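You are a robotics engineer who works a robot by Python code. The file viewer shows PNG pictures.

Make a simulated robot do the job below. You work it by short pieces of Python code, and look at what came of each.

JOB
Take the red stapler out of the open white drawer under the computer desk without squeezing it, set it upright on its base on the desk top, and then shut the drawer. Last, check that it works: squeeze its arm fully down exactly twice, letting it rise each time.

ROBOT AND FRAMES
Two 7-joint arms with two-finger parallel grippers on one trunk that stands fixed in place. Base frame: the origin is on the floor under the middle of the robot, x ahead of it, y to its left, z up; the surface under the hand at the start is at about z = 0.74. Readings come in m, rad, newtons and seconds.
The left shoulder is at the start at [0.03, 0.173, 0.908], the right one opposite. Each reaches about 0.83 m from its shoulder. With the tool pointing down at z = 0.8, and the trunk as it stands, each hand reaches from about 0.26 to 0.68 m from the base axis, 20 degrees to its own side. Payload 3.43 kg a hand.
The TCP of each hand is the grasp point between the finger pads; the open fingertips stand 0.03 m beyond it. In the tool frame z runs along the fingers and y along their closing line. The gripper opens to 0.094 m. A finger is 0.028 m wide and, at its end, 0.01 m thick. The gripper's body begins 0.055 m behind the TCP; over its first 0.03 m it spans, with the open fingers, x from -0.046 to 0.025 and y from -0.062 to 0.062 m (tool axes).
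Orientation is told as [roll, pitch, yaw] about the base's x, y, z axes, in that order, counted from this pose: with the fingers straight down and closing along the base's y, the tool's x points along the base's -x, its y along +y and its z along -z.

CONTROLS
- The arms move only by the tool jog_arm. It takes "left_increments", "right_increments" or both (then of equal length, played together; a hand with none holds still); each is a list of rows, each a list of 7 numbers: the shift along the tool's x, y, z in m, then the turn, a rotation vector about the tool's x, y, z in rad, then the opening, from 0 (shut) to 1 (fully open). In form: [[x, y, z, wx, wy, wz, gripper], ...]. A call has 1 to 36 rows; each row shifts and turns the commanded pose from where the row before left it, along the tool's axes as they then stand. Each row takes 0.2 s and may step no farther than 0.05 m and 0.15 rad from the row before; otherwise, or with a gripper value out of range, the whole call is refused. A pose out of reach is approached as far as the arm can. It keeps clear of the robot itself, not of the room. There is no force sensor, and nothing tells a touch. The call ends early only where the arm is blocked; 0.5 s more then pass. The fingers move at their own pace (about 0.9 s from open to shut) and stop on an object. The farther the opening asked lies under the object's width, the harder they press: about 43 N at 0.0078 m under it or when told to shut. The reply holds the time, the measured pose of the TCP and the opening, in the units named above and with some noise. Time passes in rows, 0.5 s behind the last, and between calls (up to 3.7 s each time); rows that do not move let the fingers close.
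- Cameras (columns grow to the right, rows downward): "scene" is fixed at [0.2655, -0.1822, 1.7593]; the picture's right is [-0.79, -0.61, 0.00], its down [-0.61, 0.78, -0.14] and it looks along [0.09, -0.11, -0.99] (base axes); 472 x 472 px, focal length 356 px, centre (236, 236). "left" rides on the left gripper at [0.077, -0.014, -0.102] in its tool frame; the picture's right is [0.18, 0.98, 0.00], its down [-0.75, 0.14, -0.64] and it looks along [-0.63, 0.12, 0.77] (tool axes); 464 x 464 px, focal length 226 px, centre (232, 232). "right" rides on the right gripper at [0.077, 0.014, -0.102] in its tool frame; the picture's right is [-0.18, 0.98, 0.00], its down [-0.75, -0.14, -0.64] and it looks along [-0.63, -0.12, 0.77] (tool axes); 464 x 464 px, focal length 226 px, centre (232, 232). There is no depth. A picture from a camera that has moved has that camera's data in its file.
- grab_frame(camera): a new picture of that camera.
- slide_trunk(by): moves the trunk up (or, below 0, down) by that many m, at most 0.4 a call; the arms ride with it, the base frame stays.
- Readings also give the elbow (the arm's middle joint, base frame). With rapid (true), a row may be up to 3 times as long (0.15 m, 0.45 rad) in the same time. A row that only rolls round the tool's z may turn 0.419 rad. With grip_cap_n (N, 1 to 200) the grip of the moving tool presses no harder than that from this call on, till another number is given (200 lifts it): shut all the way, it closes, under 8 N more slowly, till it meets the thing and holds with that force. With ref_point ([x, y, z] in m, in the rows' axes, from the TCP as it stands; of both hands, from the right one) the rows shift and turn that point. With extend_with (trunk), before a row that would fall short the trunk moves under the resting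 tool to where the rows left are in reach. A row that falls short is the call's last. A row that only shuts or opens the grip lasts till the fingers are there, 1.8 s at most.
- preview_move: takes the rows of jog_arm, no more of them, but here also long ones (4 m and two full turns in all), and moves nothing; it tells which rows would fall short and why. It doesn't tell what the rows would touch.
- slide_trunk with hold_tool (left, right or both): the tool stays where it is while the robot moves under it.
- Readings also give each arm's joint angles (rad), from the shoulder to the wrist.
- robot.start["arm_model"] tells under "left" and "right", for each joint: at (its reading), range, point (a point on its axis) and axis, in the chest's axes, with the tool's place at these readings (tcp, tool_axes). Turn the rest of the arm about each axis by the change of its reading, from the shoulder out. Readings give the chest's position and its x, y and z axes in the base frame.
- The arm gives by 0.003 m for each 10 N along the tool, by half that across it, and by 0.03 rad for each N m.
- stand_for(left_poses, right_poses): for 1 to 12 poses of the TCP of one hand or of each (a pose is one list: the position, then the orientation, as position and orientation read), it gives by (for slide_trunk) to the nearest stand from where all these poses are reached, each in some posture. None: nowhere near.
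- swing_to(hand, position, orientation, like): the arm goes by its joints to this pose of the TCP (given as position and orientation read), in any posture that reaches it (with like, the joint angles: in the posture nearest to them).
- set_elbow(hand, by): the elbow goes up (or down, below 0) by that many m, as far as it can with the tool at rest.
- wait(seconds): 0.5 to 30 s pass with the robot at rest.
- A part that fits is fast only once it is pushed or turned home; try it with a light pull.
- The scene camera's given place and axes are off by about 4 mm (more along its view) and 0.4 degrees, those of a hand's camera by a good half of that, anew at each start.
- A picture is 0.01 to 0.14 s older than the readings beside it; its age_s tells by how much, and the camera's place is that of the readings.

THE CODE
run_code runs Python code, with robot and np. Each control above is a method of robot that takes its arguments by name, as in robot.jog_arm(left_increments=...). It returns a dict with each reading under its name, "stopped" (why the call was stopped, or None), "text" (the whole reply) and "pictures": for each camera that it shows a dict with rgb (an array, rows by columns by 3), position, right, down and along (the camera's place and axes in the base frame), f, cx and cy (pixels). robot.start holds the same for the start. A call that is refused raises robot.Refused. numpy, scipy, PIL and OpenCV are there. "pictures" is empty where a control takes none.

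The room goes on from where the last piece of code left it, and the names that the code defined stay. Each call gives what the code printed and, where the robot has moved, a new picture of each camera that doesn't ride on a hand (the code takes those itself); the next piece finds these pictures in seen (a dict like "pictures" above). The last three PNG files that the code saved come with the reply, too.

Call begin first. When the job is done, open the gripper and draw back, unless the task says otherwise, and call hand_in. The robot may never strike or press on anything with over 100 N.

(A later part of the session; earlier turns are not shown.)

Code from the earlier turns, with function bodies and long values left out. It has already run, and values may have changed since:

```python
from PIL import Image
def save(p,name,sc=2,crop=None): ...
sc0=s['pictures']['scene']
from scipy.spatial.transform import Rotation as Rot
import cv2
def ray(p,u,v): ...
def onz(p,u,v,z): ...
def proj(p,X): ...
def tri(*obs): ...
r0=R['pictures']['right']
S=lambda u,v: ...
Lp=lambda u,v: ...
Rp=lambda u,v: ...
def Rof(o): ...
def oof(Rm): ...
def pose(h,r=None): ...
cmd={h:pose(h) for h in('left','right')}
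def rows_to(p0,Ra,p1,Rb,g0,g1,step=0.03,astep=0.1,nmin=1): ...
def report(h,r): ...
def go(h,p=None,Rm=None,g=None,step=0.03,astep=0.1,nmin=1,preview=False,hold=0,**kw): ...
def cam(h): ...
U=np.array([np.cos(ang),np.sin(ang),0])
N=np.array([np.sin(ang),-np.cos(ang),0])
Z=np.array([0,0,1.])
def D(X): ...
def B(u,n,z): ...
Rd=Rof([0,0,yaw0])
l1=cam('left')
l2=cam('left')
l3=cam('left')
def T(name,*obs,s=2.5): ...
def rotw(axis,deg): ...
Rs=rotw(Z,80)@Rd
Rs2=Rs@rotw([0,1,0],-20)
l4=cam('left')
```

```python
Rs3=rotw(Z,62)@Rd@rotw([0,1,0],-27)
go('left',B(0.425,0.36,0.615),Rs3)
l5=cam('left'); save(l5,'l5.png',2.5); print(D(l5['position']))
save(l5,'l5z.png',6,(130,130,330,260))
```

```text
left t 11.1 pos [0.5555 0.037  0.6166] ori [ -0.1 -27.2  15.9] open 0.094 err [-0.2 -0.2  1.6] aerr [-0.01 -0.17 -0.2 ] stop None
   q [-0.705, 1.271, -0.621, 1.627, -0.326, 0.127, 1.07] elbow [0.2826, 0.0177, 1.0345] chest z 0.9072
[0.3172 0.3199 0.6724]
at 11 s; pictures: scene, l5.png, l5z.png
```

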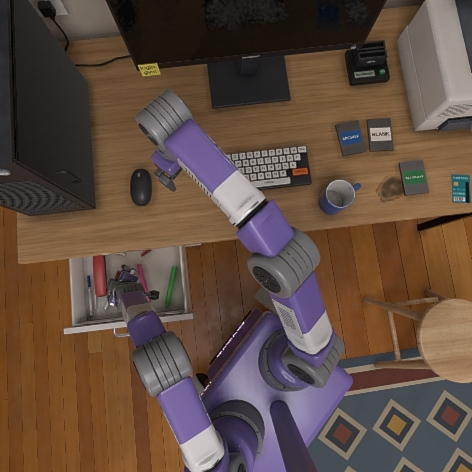

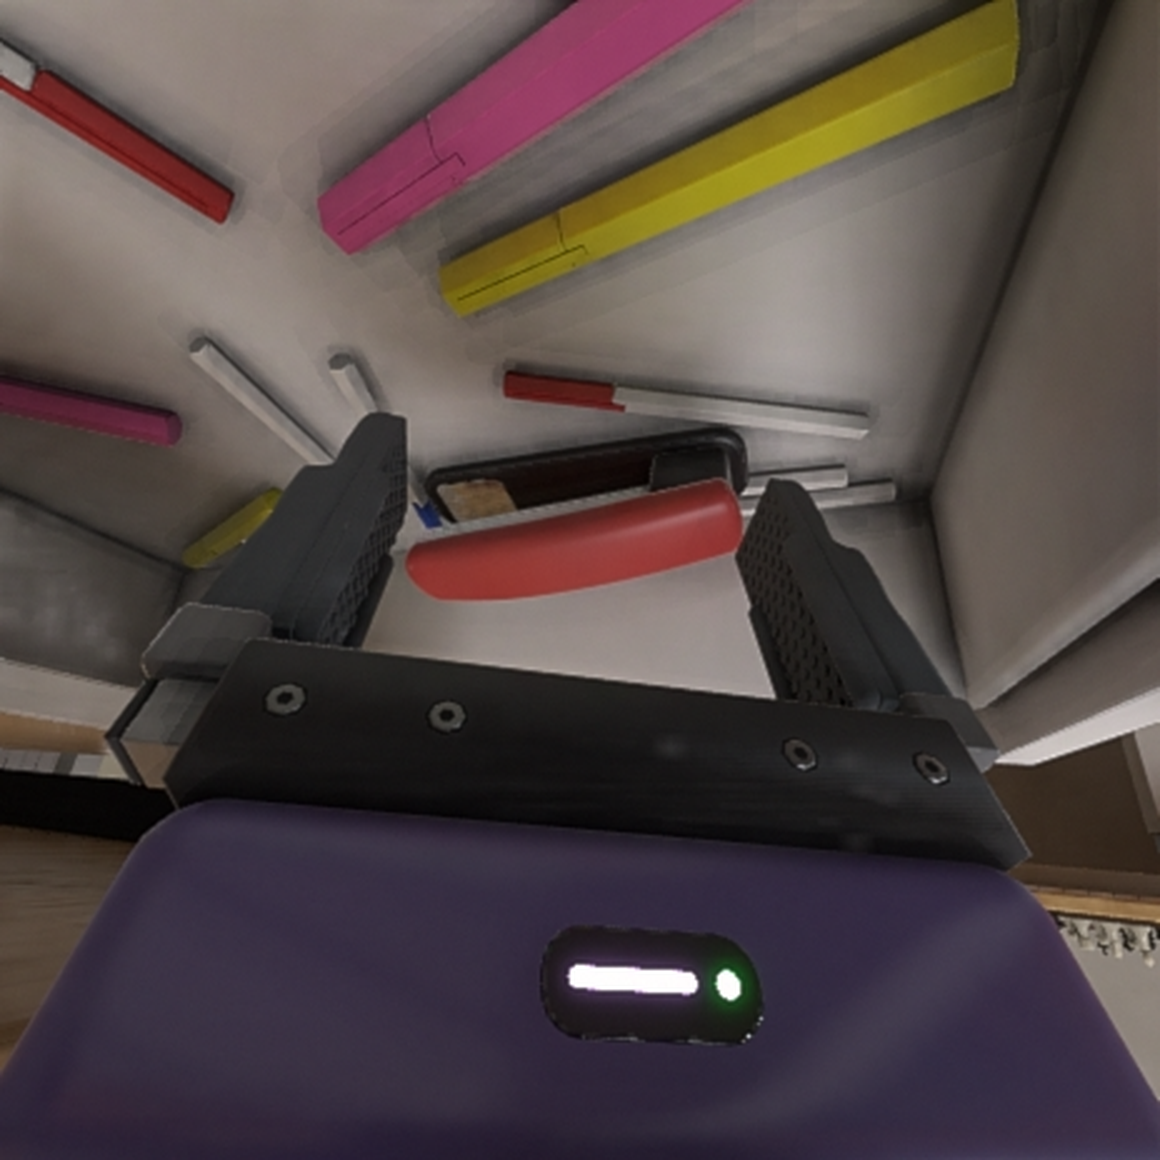

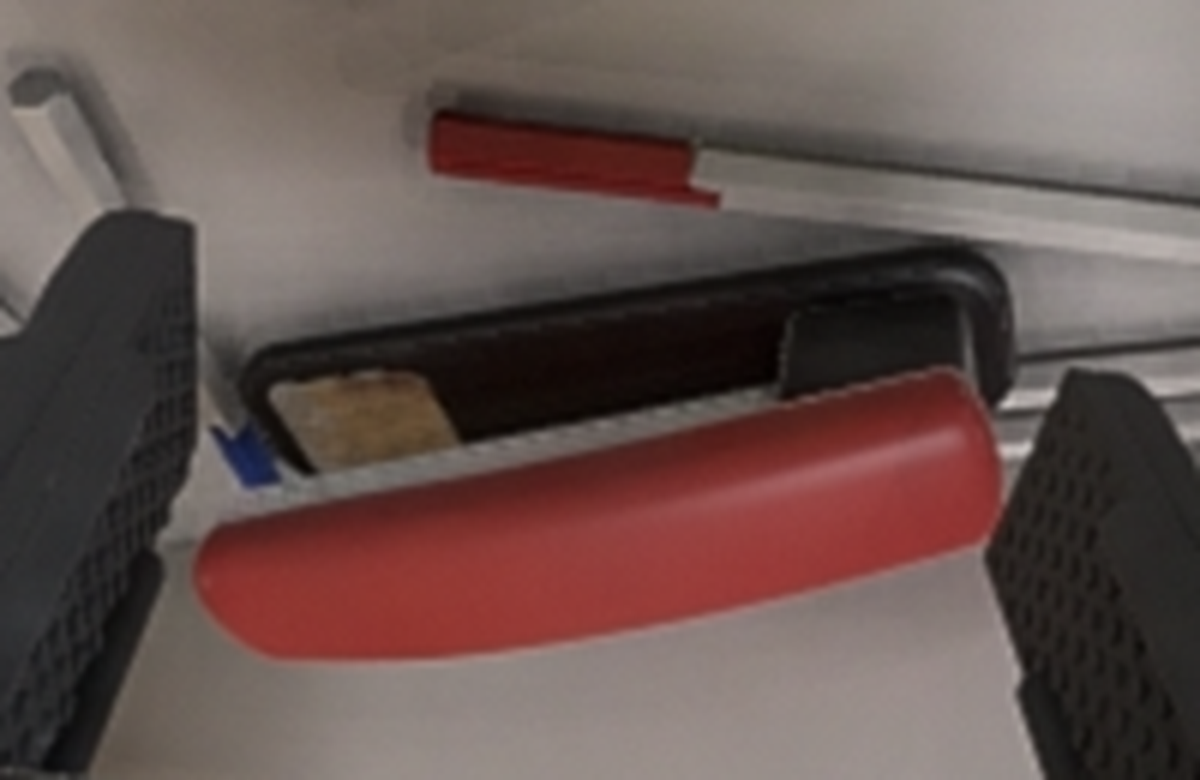

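```python
from scipy.optimize import least_squares
views={'l1':l1,'l2':l2,'l3':l3,'l4':l4,'l5':l5}
pts={
'redtip':{'l1':(516,372),'l2':(666,445),'l3':(462,427),'l4':(445,294),'l5':(504,384)},
'redend':{'l1':(622,187),'l2':(840,230),'l3':(595,179),'l4':(733,407),'l5':(868,425)},
'blueend':{'l1':(704,171),'l2':(948,211),'l3':(714,159),'l4':(744,479),'l5':(894,490)},
'midend':{'l1':(671,205),'l2':(894,253),'l3':(666,208),'l4':(711,458),'l5':(846,476)},
'blue2end':{'l1':(477,435),'l2':(605,513),'l3':(419,503),'l4':(277,223),'l5':(340,360)},
'blackend':{'l1':(450,482),'l2':(568,563),'l4':(115,156),'l5':(200,345)},
'blacktip':{'l1':(603,515),'l2':(739,597),'l3':(581,595),'l4':(270,445)},
'ytip':{'l1':(456,360),'l2':(599,432),'l4':(423,173),'l5':(449,290)},
'ptip':{'l1':(420,379),'l2':(550,454),'l3':(336,436),'l4':(333,68),'l5':(330,225)},
'yend':{'l1':(431,116),'l2':(612,143),'l3':(316,78),'l4':(879,103),'l5':(1016,35)},
'corner':{'l1':(738,146),'l2':(997,178),'l3':(763,122),'l5':(930,500)},
}
def corr(p,x):
    A=np.stack([p['right'],p['down'],p['along']],1)
    q=dict(p); q['position']=p['position']+A@x[:3]
    A2=A@Rot.from_rotvec(x[3:6]).as_matrix()
    q['right'],q['down'],q['along']=A2.T
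    return q
names=list(pts)
X0=np.concatenate([tri(*[(views[k],u/2.5,v/2.5) for k,(u,v) in pts[n].items()])[0] for n in names])
def res(x):
    r=list(x[:3]/0.0025)+list(x[3:6]/0.005)
    for i,n in enumerate(names):
        for k,(u,v) in pts[n].items():
            r+=list((proj(corr(views[k],x[:6]),x[6+3*i:9+3*i])-np.array([u,v])/2.5)/0.8)
    return np.array(r)
x0=np.r_[np.zeros(6),X0]
sol=least_squares(res,x0,loss='soft_l1')
print(np.sqrt(np.mean(res(x0)**2)),np.sqrt(np.mean(res(sol.x)**2)),sol.x[:6])
for i,n in enumerate(names): print(n,D(sol.x[6+3*i:9+3*i]))
xl=sol.x[:6]
V={k:corr(v,xl) for k,v in views.items()}
def redmask(p):
    a=np.asarray(p['rgb']).astype(float)
    return ((a[...,0]-a[...,1])/(a[...,0]+1)>0.33)&(a[...,0]>50)&(np.abs(a[...,1]-a[...,2])<22)
us=np.arange(0.47,0.55,0.001);ns=np.arange(0.31,0.50,0.001);zs=np.arange(0.52,0.61,0.001)
G=np.stack(np.meshgrid(us,ns,zs,indexing='ij'),-1); GX=G[...,0:1]*U+G[...,1:2]*N+G[...,2:3]*Z
from scipy.ndimage import map_coordinates
def projv(p,X):
    d=X-p['position']; w=d@p['along']
    return p['cx']+p['f']*(d@p['right'])/w,p['cy']+p['f']*(d@p['down'])/w
occ=np.ones(G.shape[:3],bool)
for k in ['l1','l3','l5','l2','l4']:
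    m=redmask(V[k]).astype('uint8')
    if k=='l2': cv2.fillPoly(m,[np.array([[308,191],[320,192],[345,220],[330,260],[295,260],[294,221]])],1)
    if k=='l4': cv2.fillPoly(m,[np.array([[146,165],[163,166],[163,230],[100,230],[120,185],[134,184]])],1)
    uu,vv=projv(V[k],GX)
    occ&=map_coordinates(m.astype(float),[vv-0.5,uu-0.5],order=1)>0.4
for j in range(0,len(ns),10):
    o=occ[:,j,:]
    if o.any():
        iu,iz=np.nonzero(o); print(round(ns[j],3),'u',us[iu.min()].round(3),us[iu.max()].round(3),'z',zs[iz.min()].round(3),zs[iz.max()].round(3))
im=np.hstack([occ[:,j,::-1].T for j in (35,65,95,125,150)]).astype('uint8')*255
Image.fromarray(im).resize((im.shape[1]*3,im.shape[0]*3),0).save('hull.png')
```

```text
1.8469527594255164 0.9179600390584717 [-0.0024 -0.0026 -0.0072 -0.007  -0.006   0.0183]
redtip [0.452  0.4096 0.5277]
redend [0.5049 0.285  0.5294]
blueend [0.5523 0.2697 0.5306]
midend [0.537  0.2899 0.5303]
blue2end [0.4266 0.4647 0.5265]
blackend [0.4061 0.5091 0.5274]
blacktip [0.5396 0.5224 0.5282]
ytip [0.4083 0.4063 0.5311]
ptip [0.3824 0.4258 0.53  ]
yend [0.3901 0.2702 0.5284]
corner [0.5679 0.2539 0.5293]
0.34 u 0.489 0.523 z 0.537 0.587
0.35 u 0.488 0.526 z 0.533 0.59
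0.36 u 0.488 0.525 z 0.536 0.592
0.37 u 0.487 0.526 z 0.535 0.594
0.38 u 0.487 0.526 z 0.537 0.595
0.39 u 0.486 0.525 z 0.539 0.597
0.4 u 0.486 0.525 z 0.541 0.598
0.41 u 0.485 0.526 z 0.541 0.599
0.42 u 0.485 0.525 z 0.544 0.599
0.43 u 0.485 0.526 z 0.543 0.598
0.44 u 0.485 0.524 z 0.545 0.598
0.45 u 0.486 0.523 z 0.526 0.596
0.46 u 0.487 0.523 z 0.548 0.591
0.47 u 0.492 0.524 z 0.548 0.585
0.48 u 0.506 0.521 z 0.551 0.57
at 11 s; pictures: hull.png
```

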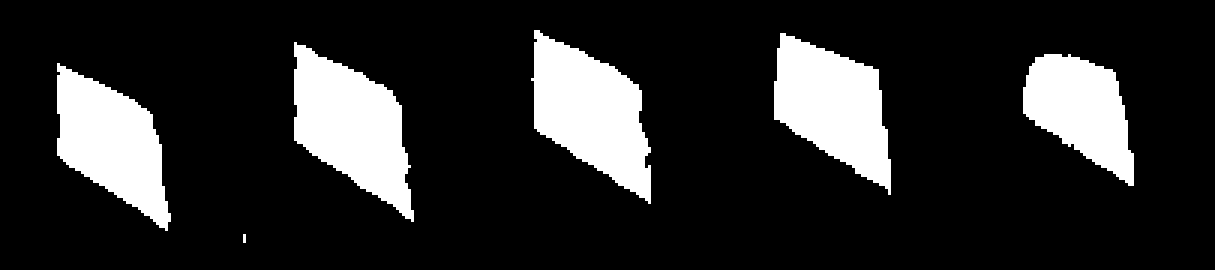

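```python
def plane_line(p,a,b,n):
    # line in the (u,z) section at n of the plane through camera and picture points a,b
    o,d1=ray(p,*a);_,d2=ray(p,*b);m=D(np.cross(d1,d2));o=D(o)
    return m[0],m[2],m@o-m[1]*n
z8=lambda u,v,o,s:(o[0]+u/s,o[1]+v/s)
for VV,nm in((V,'corr'),(views,'raw')):
  print(nm)
  for n in (0.36,0.44):
    ls={'l5 base low':plane_line(VV['l5'],z8(275,345,(130,130),6),z8(920,245,(130,130),6),n),
    'l2 base low':plane_line(VV['l2'],z8(485,215,(250,110),8),z8(258,820,(250,110),8),n),
    'l4 base low':plane_line(VV['l4'],(340/2.5,380/2.5),(620/2.5,389/2.5),n),
    'l3 base high':plane_line(VV['l3'],z8(655,230,(170,100),8),z8(510,930,(170,100),8),n),
    'l1 base high':plane_line(VV['l1'],z8(675,260,(190,90),10),z8(525,965,(190,90),10),n),
    'l3 arm low':plane_line(VV['l3'],z8(370,230,(170,100),8),z8(262,900,(170,100),8),n),
    'l2 arm low':plane_line(VV['l2'],z8(508,245,(250,110),8),z8(258,935,(250,110),8),n),
    'l5 arm low':plane_line(VV['l5'],z8(215,523,(130,130),6),z8(935,368,(130,130),6),n),
    'l3 arm high':plane_line(VV['l3'],z8(607,275,(170,100),8),z8(455,1000,(170,100),8),n),
    'l2 arm high':plane_line(VV['l2'],z8(722,305,(250,110),8),z8(577,670,(250,110),8),n),
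    }
    def X2(a,b): return np.linalg.solve([ls[a][:2],ls[b][:2]],[ls[a][2],ls[b][2]])
    uz=lambda a,z:(ls[a][2]-ls[a][1]*z)/ls[a][0]
    print(n,'base low',X2('l5 base low','l2 base low'),'base high at z .53,.54',uz('l3 base high',.53).round(4),uz('l3 base high',.54).round(4),uz('l1 base high',.535).round(4))
    print('   arm low',X2('l5 arm low','l2 arm low'),X2('l5 arm low','l3 arm low'),'arm high',X2('l3 arm high','l2 arm high'))
```

```text
corr
0.36 base low [0.4964 0.5265] base high at z .53,.54 0.5326 0.5313 0.5307
   arm low [0.4904 0.5568] [0.4884 0.5582] arm high [0.5215 0.5711]
0.44 base low [0.4968 0.5264] base high at z .53,.54 0.5332 0.5318 0.5314
   arm low [0.4888 0.5667] [0.4849 0.5694] arm high [0.5188 0.5886]
raw
0.36 base low [0.4957 0.53  ] base high at z .53,.54 0.5348 0.5336 0.5321
   arm low [0.4901 0.5595] [0.4917 0.5584] arm high [0.525  0.5644]
0.44 base low [0.497  0.5308] base high at z .53,.54 0.5368 0.5355 0.5341
   arm low [0.4895 0.5704] [0.4897 0.5703] arm high [0.5238 0.5815]
at 11 s; pictures: none, as the robot has not moved
```

```python
go('left',B(0.43,0.35,0.70),rotw(Z,40)@Rd@rotw([0,1,0],-15))
Rg0=Rd@rotw([0,1,0],-12)
lean=rotw(N,12)
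if (lean@Z)@U>0: lean=rotw(N,-12)
Rg=lean@Rg0
W=lean@Z
print('tool z',D(Rg[:,2]),'tool y',D(Rg[:,1]),'W',D(W))
Pg=B(0.5058,0.390,0.572)
go('left',Pg-0.085*Rg[:,2],Rg,g=0.66,hold=2)
l6=cam('left')
def overlay(p,name,pts,sc=2.5,crop=None):
    from PIL import ImageDraw
    im=Image.fromarray(np.asarray(p['rgb']).astype('uint8'))
    o=np.zeros(2)
    if crop: im=im.crop(crop);o=np.array(crop[:2])
    im=im.resize((int(im.width*sc),int(im.height*sc)),Image.LANCZOS); d=ImageDraw.Draw(im)
    for X in pts:
        u,v=(proj(p,X)-o)*sc; d.ellipse([u-2.5,v-2.5,u+2.5,v+2.5],fill=(0,255,255))
    im.save(name)
def tips(P,Rm,w): return [P+Rm@np.array([x,s*w/2,z]) for s in(-1,1) for x in(-0.014,0.014) for z in(0.03,)]
p_,R_=pose('left')
overlay(corr(l6,xl),'l6.png',tips(p_,R_,0.062)+tips(Pg,Rg,0.062)+[Pg])
overlay(l6,'l6r.png',tips(p_,R_,0.062)+tips(Pg,Rg,0.062)+[Pg])
```

```text
left t 12.6 pos [0.5527 0.046  0.7012] ori [ -0.1 -15.   -5.9] open 0.094 err [ 0.3 -1.9  1.2] aerr [-0.06 -0.01 -0.02] stop None
   q [-0.367, 0.923, -0.195, 1.595, -0.466, 0.497, 0.51] elbow [0.2923, 0.1424, 1.097] chest z 0.9072
tool z [ 0.2034  0.2079 -0.9568] tool y [ 0.9781 -0.      0.2079] W [-0.2079 -0.      0.9781]
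left t 14.7 pos [0.6101 0.0718 0.654 ] ori [ 12.5 -11.5 -48.7] open 0.0622 err [ 0.2 -0.8  0.7] aerr [ 0.35 -0.07 -0.21] stop None
   q [-0.161, 1.105, -0.028, 1.323, -0.691, 0.564, -0.166] elbow [0.331, 0.1675, 1.0358] chest z 0.9072
at 15 s; pictures: scene, l6.png, l6r.png
```

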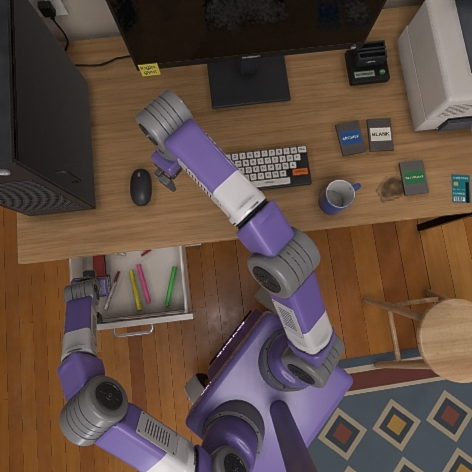

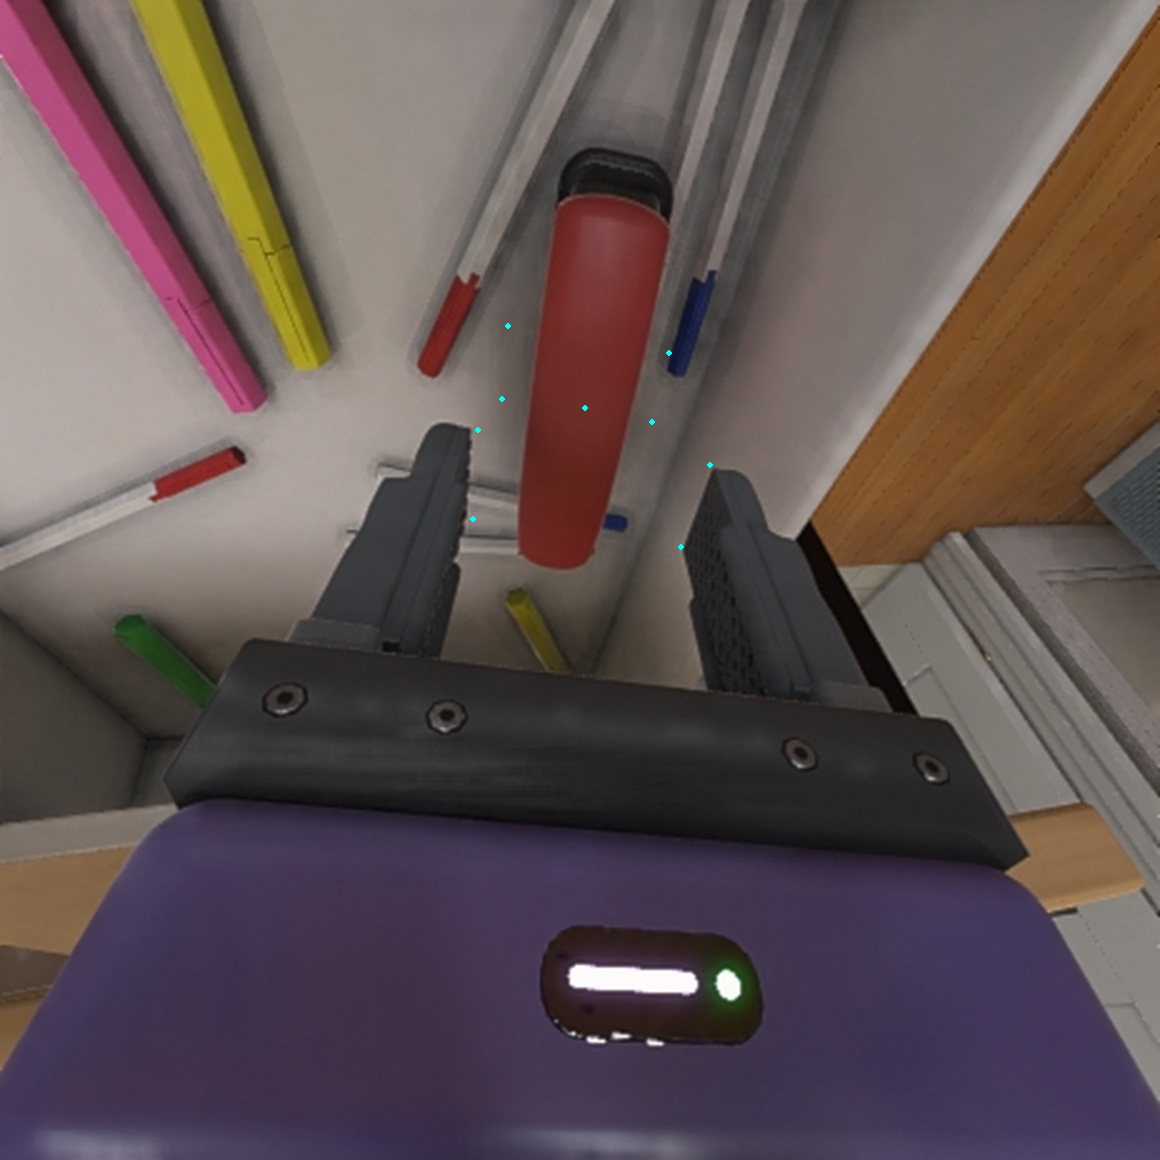

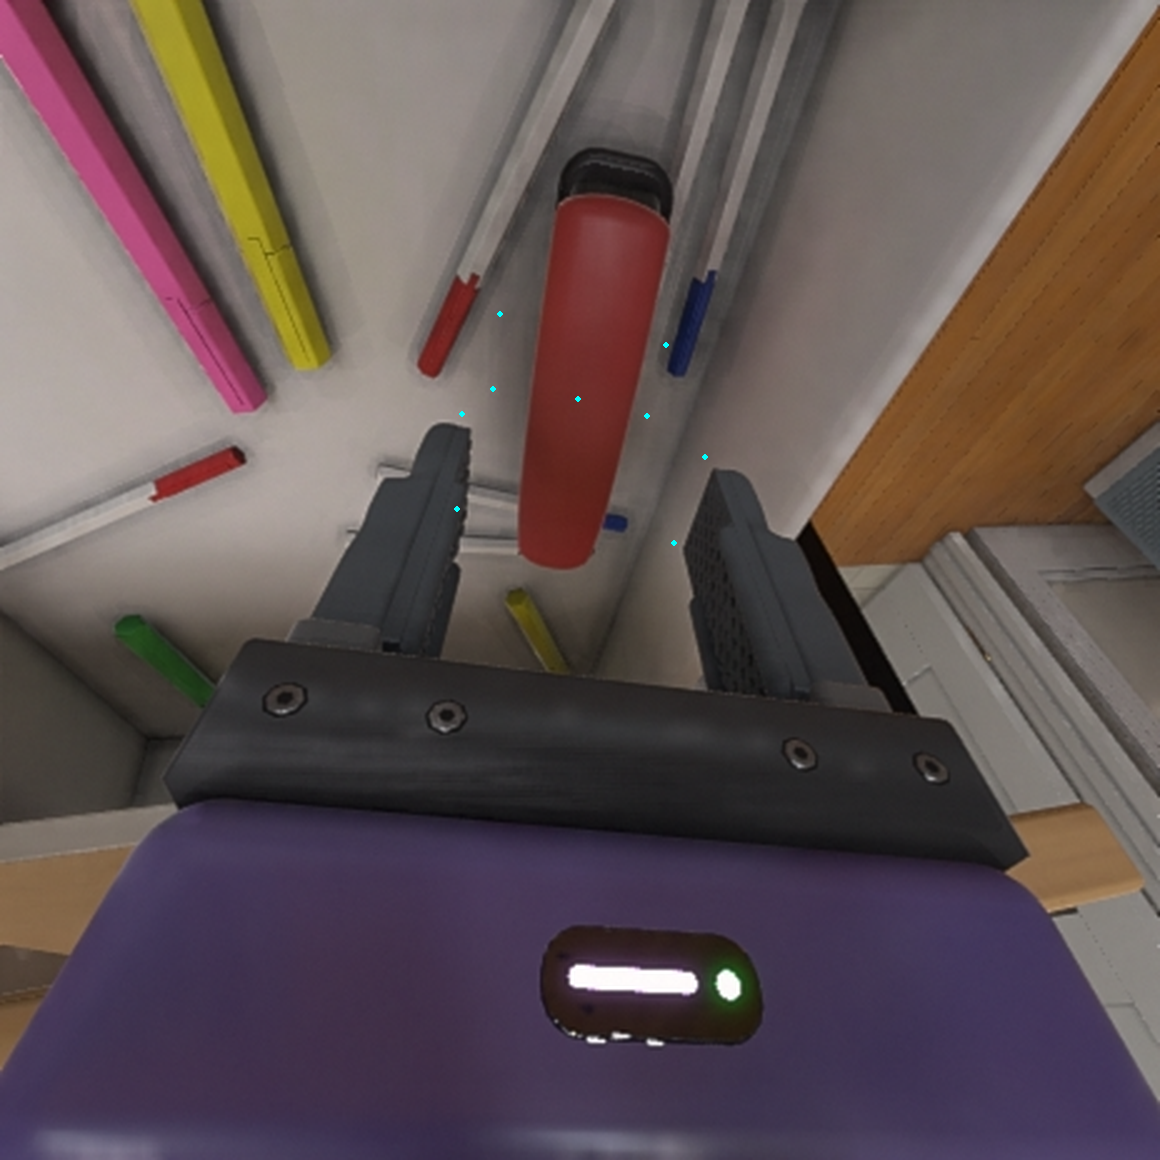

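```python
go('left',Pg-0.03*Rg[:,2],step=0.012,hold=1)
l7=cam('left'); save(l7,'l7.png',2.5)
```

```text
left t 16.1 pos [0.626  0.0725 0.6007] ori [ 12.5 -11.6 -48.6] open 0.0622 err [ 0.1  0.3 -0. ] aerr [ 0.31 -0.1  -0.1 ] stop None
   q [-0.12, 1.264, -0.026, 1.166, -0.691, 0.548, -0.197] elbow [0.3451, 0.1591, 0.9804] chest z 0.9072
at 16 s; pictures: scene, l7.png
```

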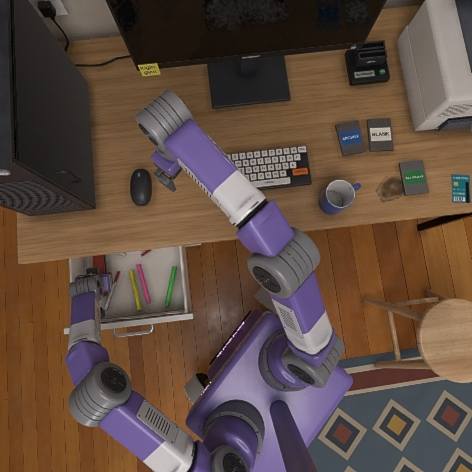

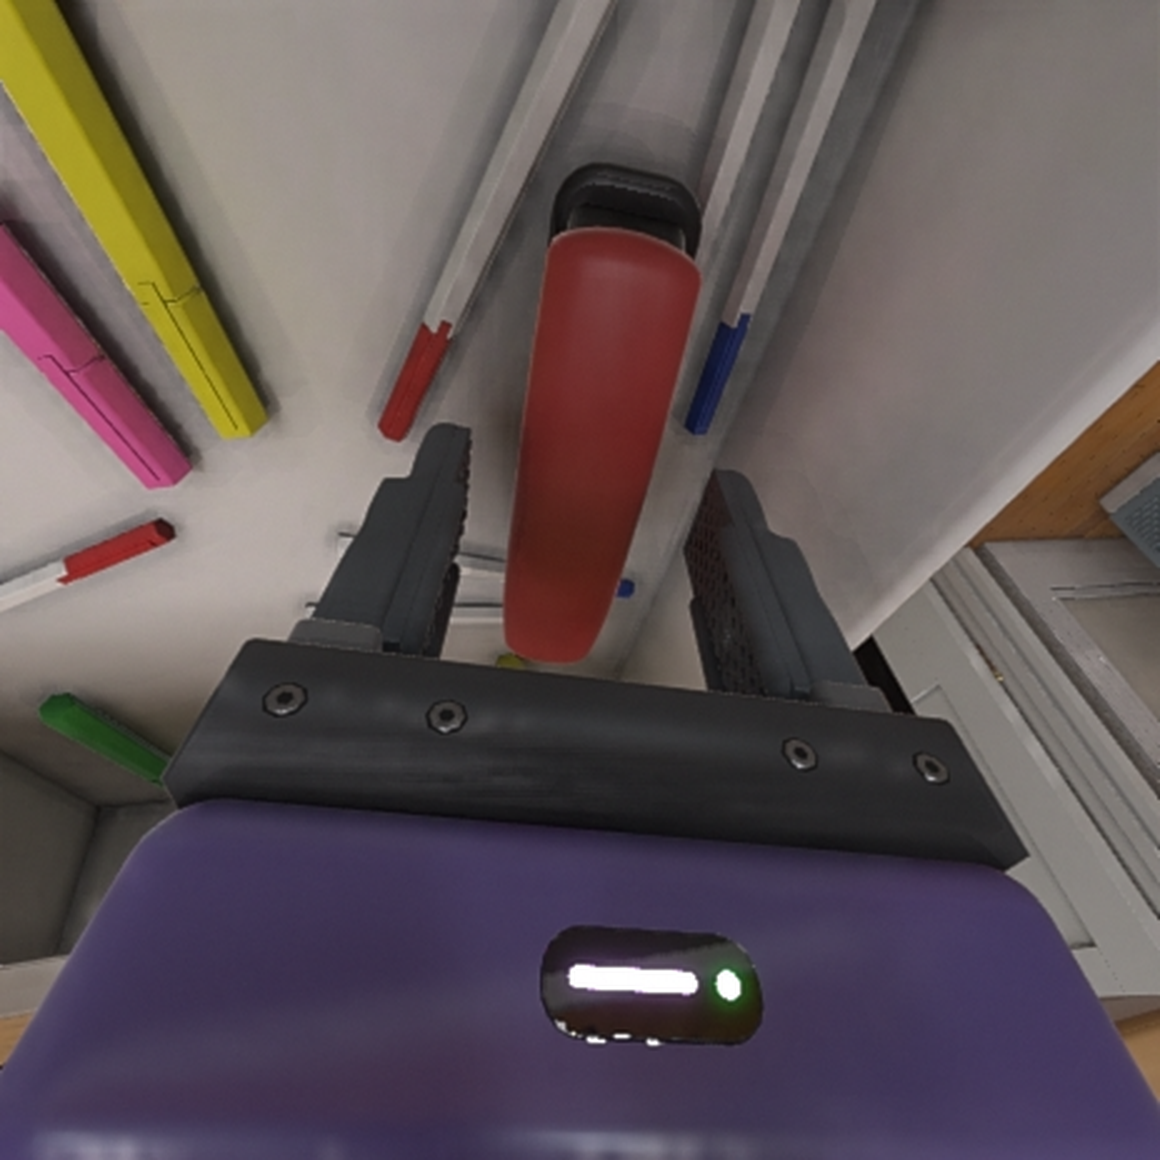

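```python
go('left',Pg+0.002*N,step=0.008,hold=1)
l8=cam('left'); save(l8,'l8.png',2.5)
```

```text
left t 17.4 pos [0.6367 0.0701 0.5736] ori [ 12.7 -11.7 -48.8] open 0.0622 err [ 0.7 -0.4  1.6] aerr [ 0.29 -0.27 -0.3 ] stop None
   q [-0.098, 1.363, -0.016, 1.044, -0.684, 0.56, -0.229] elbow [0.3527, 0.1551, 0.9493] chest z 0.9072
at 17 s; pictures: scene, l8.png
```

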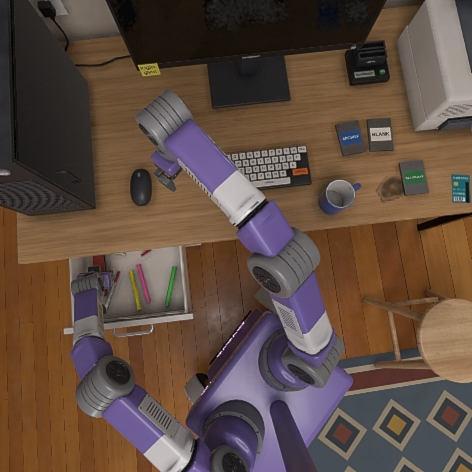

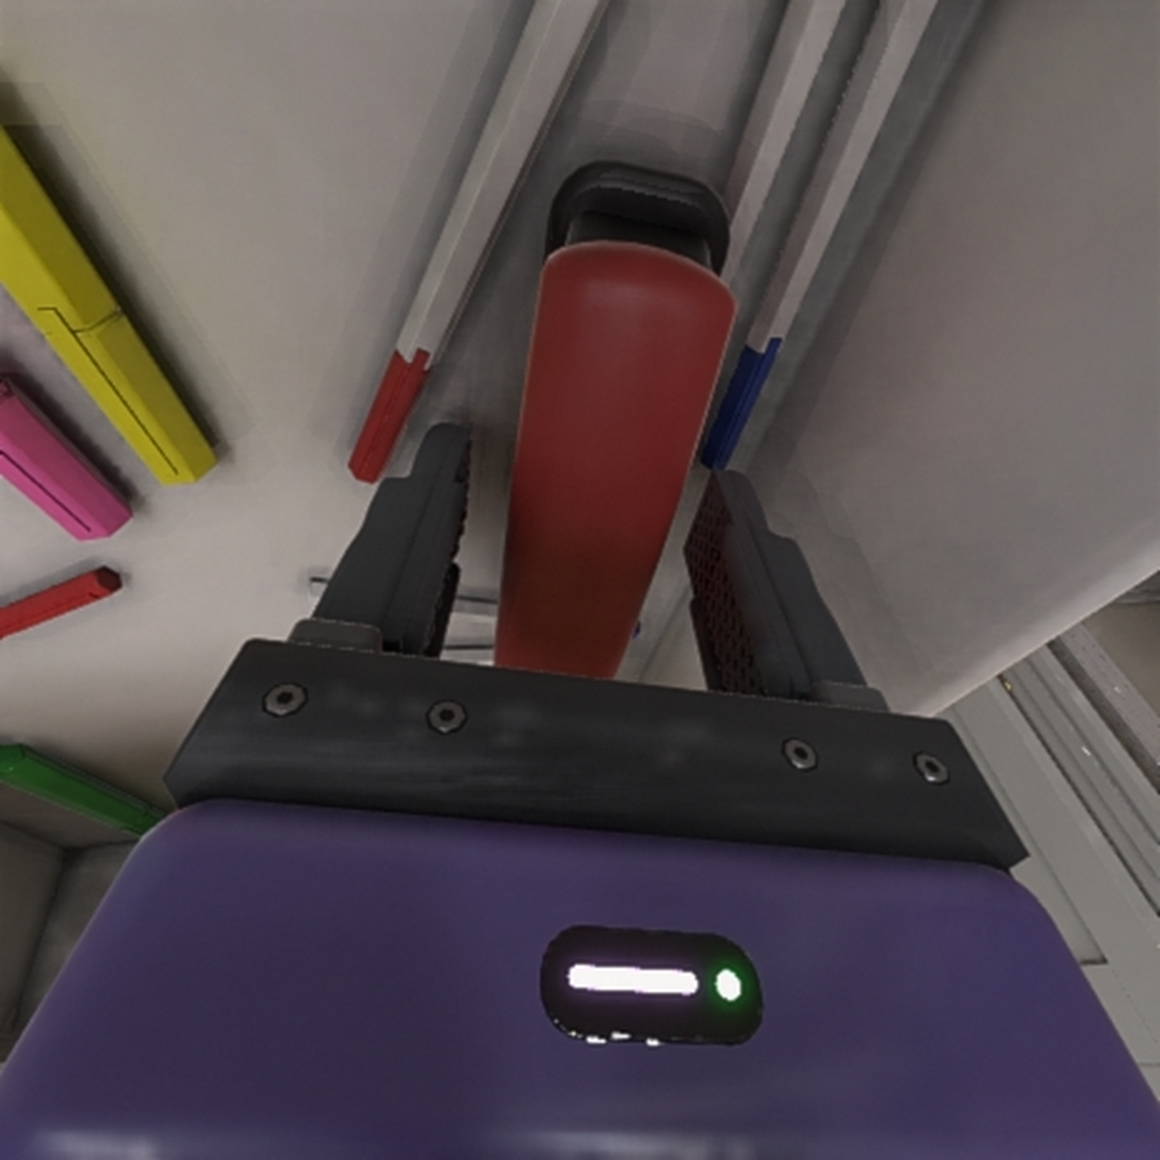

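```python
go('left',g=0.0,hold=3,grip_cap_n=25)
l9=cam('left'); save(l9,'l9.png',2.5)
```

```text
left t 19.3 pos [0.6366 0.0699 0.5735] ori [ 12.5 -11.6 -48.8] open 0.0398 err [ 0.6 -0.6  1.5] aerr [ 0.31 -0.11 -0.33] stop None
   q [-0.098, 1.365, -0.014, 1.042, -0.684, 0.562, -0.229] elbow [0.3527, 0.1551, 0.9493] chest z 0.9072
at 19 s; pictures: scene, l9.png
```

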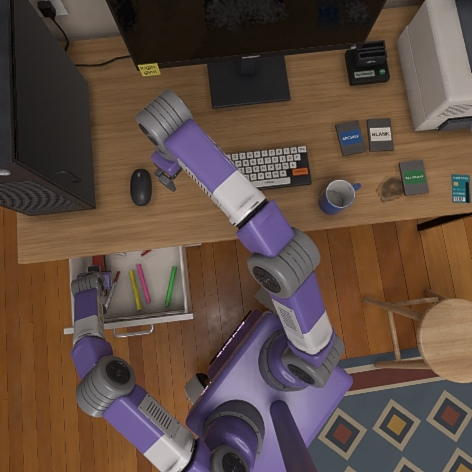

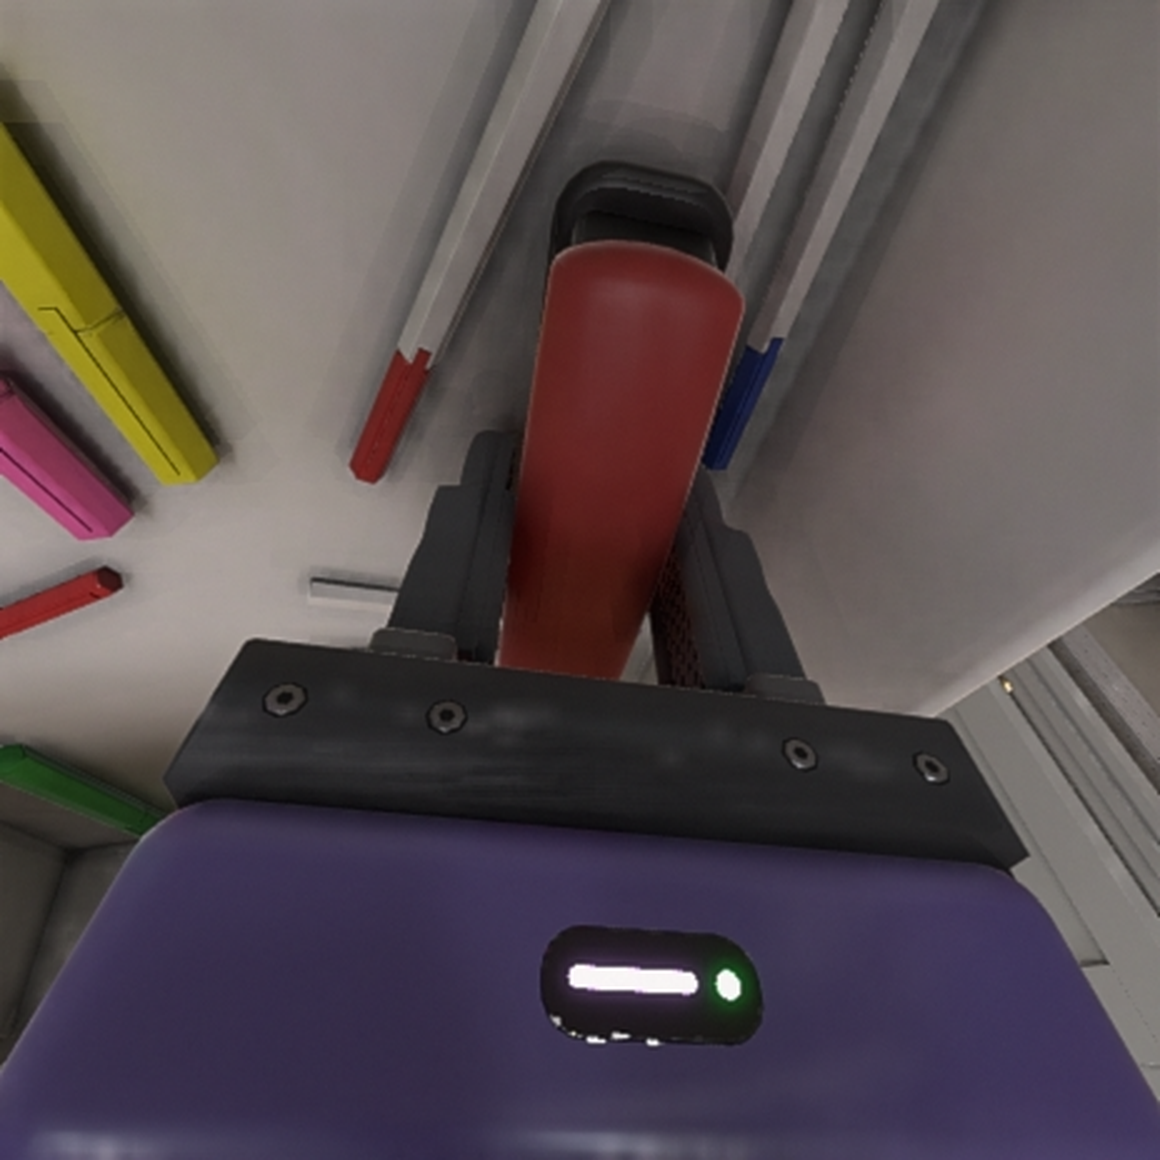

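```python
go('left',cmd['left'][0]+0.016*Z,step=0.004,hold=1)
l10=cam('left'); save(l10,'l10.png',2.5)
```

```text
left t 20.8 pos [0.6373 0.069  0.5878] ori [ 12.6 -11.6 -48.6] open 0.0398 err [ 1.3 -1.5 -0.2] aerr [ 0.3  -0.18 -0.09] stop None
   q [-0.105, 1.326, -0.009, 1.068, -0.679, 0.578, -0.232] elbow [0.3492, 0.1587, 0.9581] chest z 0.9072
at 21 s; pictures: scene, l10.png
```

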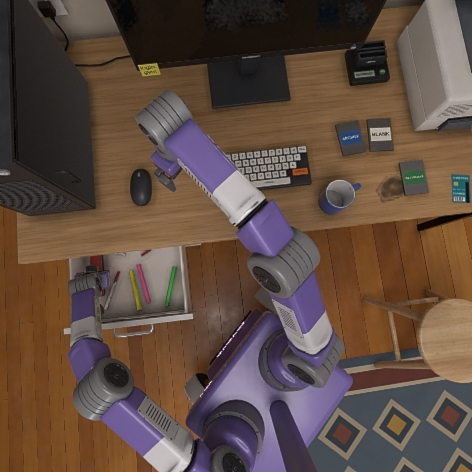

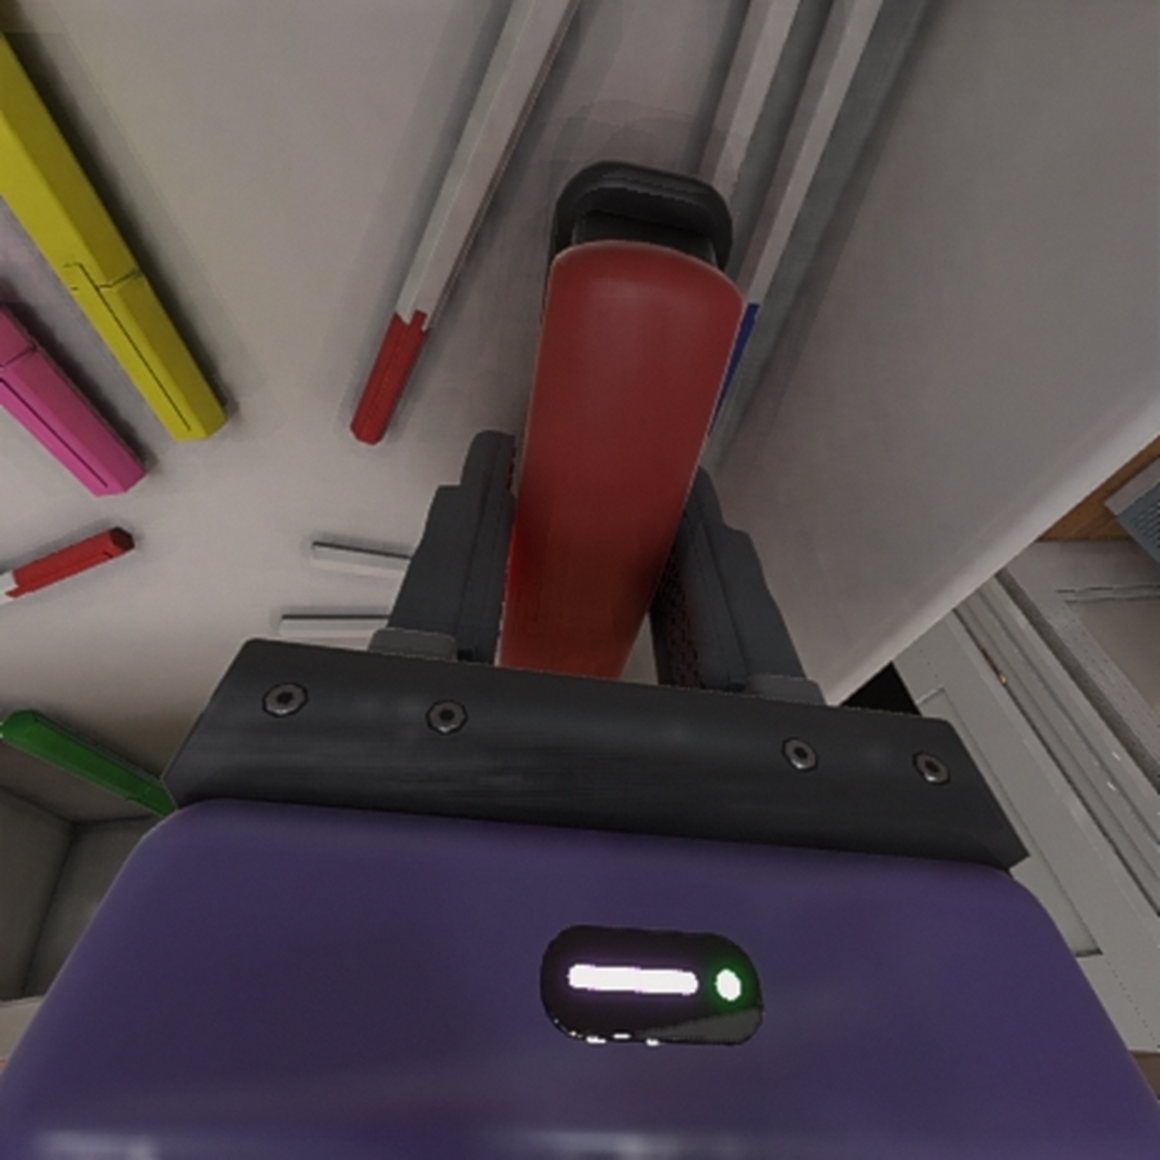

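```python
go('left',B(0.495,0.345,0.618),step=0.008)
go('left',B(0.48,0.34,0.70),Rg0,step=0.012,astep=0.04)
l11=cam('left'); save(l11,'l11.png',2.5)
```

```text
left t 22.9 pos [0.5968 0.0961 0.6193] ori [ 12.5 -11.7 -48.6] open 0.0398 err [ 1.2 -0.6  1.3] aerr [ 0.18 -0.14 -0.11] stop None
   q [-0.133, 1.124, -0.084, 1.398, -0.712, 0.445, -0.15] elbow [0.3353, 0.1768, 1.0241] chest z 0.9072
left t 24.6 pos [0.5823 0.0898 0.7028] ori [  0.1 -12.  -46.1] open 0.0398 err [ 1.  -0.1  2.8] aerr [ 0.06 -0.02 -0.15] stop None
   q [0.028, 0.969, 0.201, 1.374, -0.56, 0.754, -0.351] elbow [0.3155, 0.2245, 1.0521] chest z 0.9067
at 25 s; pictures: scene, l11.png
```

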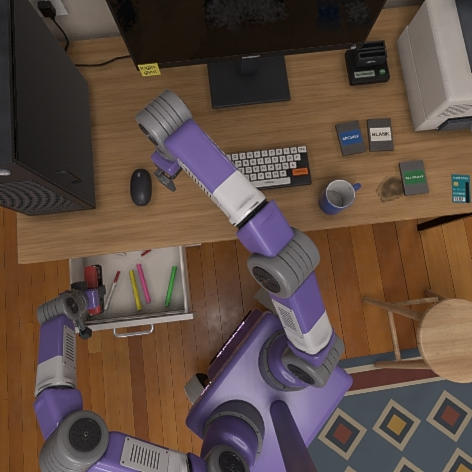

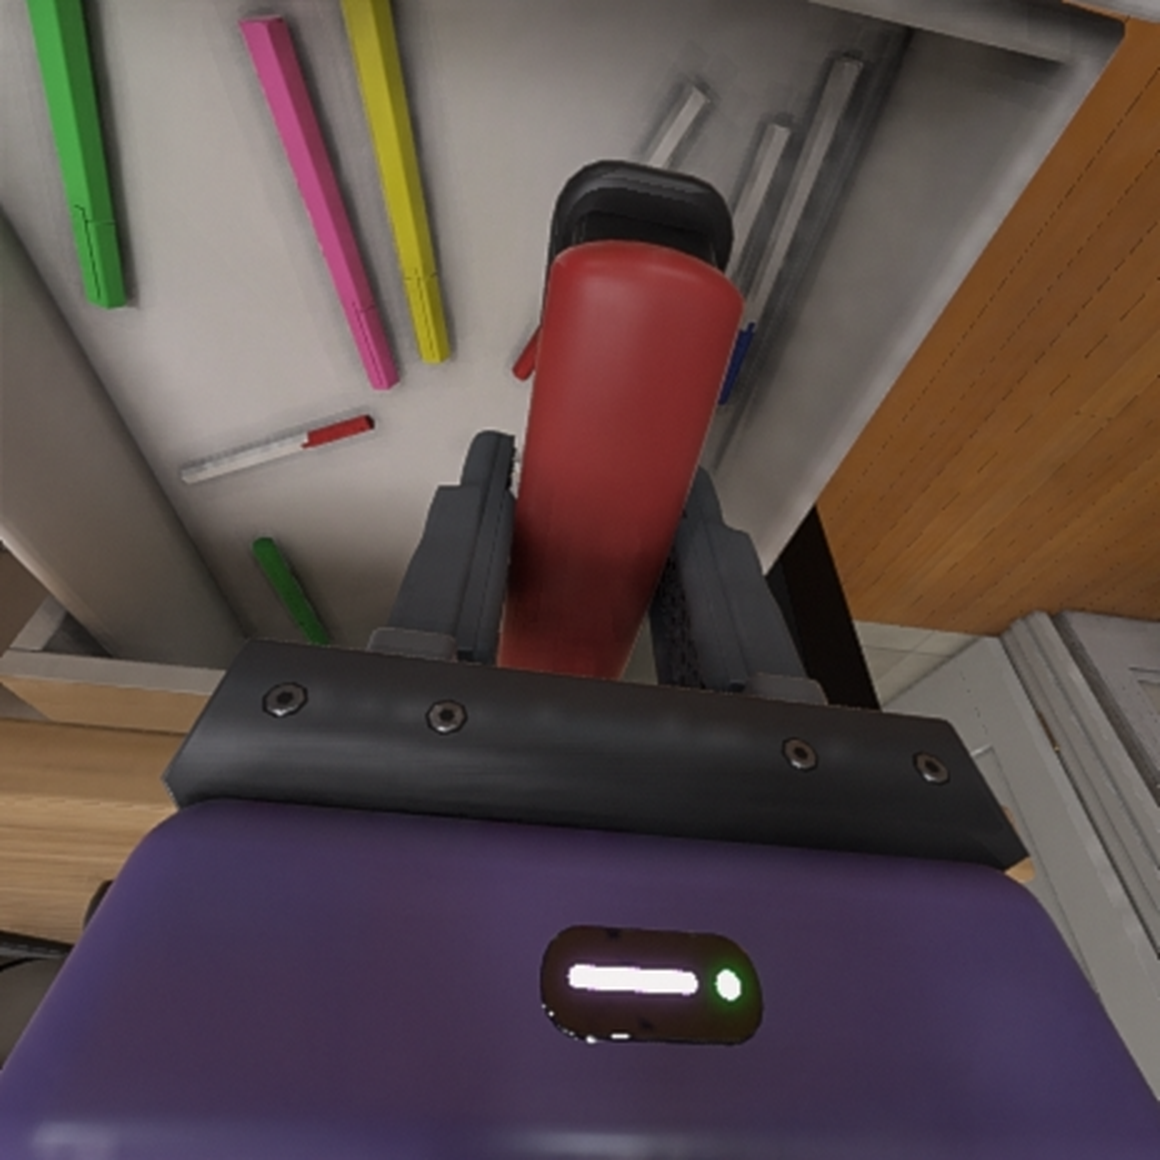

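```python
go('left',B(0.46,0.33,0.88),step=0.025)
for nm,uv,z in[('mouse l',(325,470),.755),('mouse r',(379,470),.755),('mouse front',(352,514),.75),('mug',(843,486),.83),('mug base',(828,535),.74),('kbd fr',(778,461),.75),('tower',(236,521),.74),('mon',(532,271),.745)]:
    print(nm,D(onz(sc0,uv[0]/2.5,uv[1]/2.5,z)))
for uv in[(357,133),(294,280)]: print('kbd',D(onz(r0,uv[0]/2,uv[1]/2,.745)))
Rv=rotw(Z,82)@Rd@rotw([0,1,0],-58)
print(D(Rv[:,2]),D(Rv[:,0]))
Pv=B(0.105,0.50,0.81)
print('cam',D(Pv+Rv@np.array([.077,.014,-.102])),'wrist',D(Pv-0.205*Rv[:,2]))
go('right',Pv+0.12*Z,Rv,preview=True)
print(robot.stand_for(right_poses=[list(Pv)+list(oof(Rv))])['text'])
```

```text
left t 26.7 pos [0.5604 0.0806 0.8821] ori [ -0.1 -12.  -46.1] open 0.0398 err [ 0.4 -2.5  2.1] aerr [-0.02  0.06 -0.18] stop None
   q [-0.065, 0.686, 0.276, 1.312, -0.452, 1.114, -0.365] elbow [0.2592, 0.2291, 1.1296] chest z 0.9072
mouse l [0.3388 0.6319 0.755 ]
mouse r [0.2764 0.625  0.755 ]
mouse front [0.3127 0.5775 0.75  ]
mug [-0.2333  0.529   0.83  ]
mug base [-0.2358  0.4934  0.74  ]
kbd fr [-0.1877  0.5856  0.75  ]
tower [0.4508 0.5868 0.74  ]
mon [0.0745 0.8558 0.745 ]
kbd [0.0565 0.5825 0.745 ]
kbd [0.0585 0.6982 0.745 ]
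[ 0.8398  0.118  -0.5299] [-0.5248 -0.0738 -0.848 ]
cam [-0.0191  0.4684  0.7988] wrist [-0.0672  0.4758  0.9186]
every row is in reach
by: 0.0
at 27 s; pictures: scene
```

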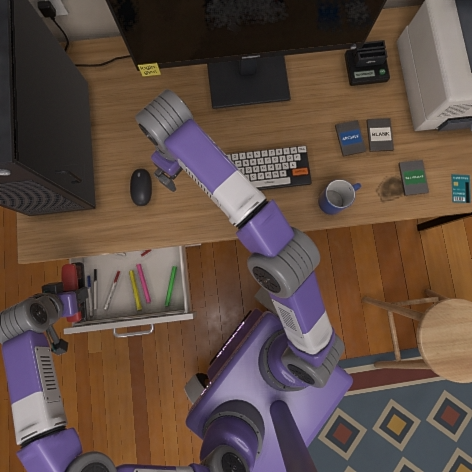

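```python
go('right',B(0.10,0.56,0.95),rotw(Z,40)@Rd@rotw([0,1,0],-20))
r1=cam('right'); save(r1,'r1.png',2)
Pv=B(0.06,0.505,0.815)
go('right',Pv+0.09*Z,Rv)
r2=cam('right'); save(r2,'r2.png',2)
```

```text
right t 28.0 pos [ 0.4599 -0.3328  0.9509] ori [  0.  -20.1  -6. ] open 0.0939 err [-1.6 -0.2  0.9] aerr [-0.01 -0.05 -0.06] stop None
   q [0.033, 0.106, -0.155, 1.728, -0.349, 0.909, 0.017] elbow [0.0966, -0.2908, 1.2043] chest z 0.9073
right t 30.5 pos [ 0.3929 -0.3214  0.9051] ori [  0.1 -58.2  35.9] open 0.0939 err [-1.6 -0.5  0.1] aerr [ 0.17 -0.14 -0.14] stop None
   q [0.154, -0.016, -0.572, 2.18, 1.058, 0.869, -2.185] elbow [0.0514, -0.3055, 1.2031] chest z 0.9073
at 30 s; pictures: scene, r1.png, r2.png
```

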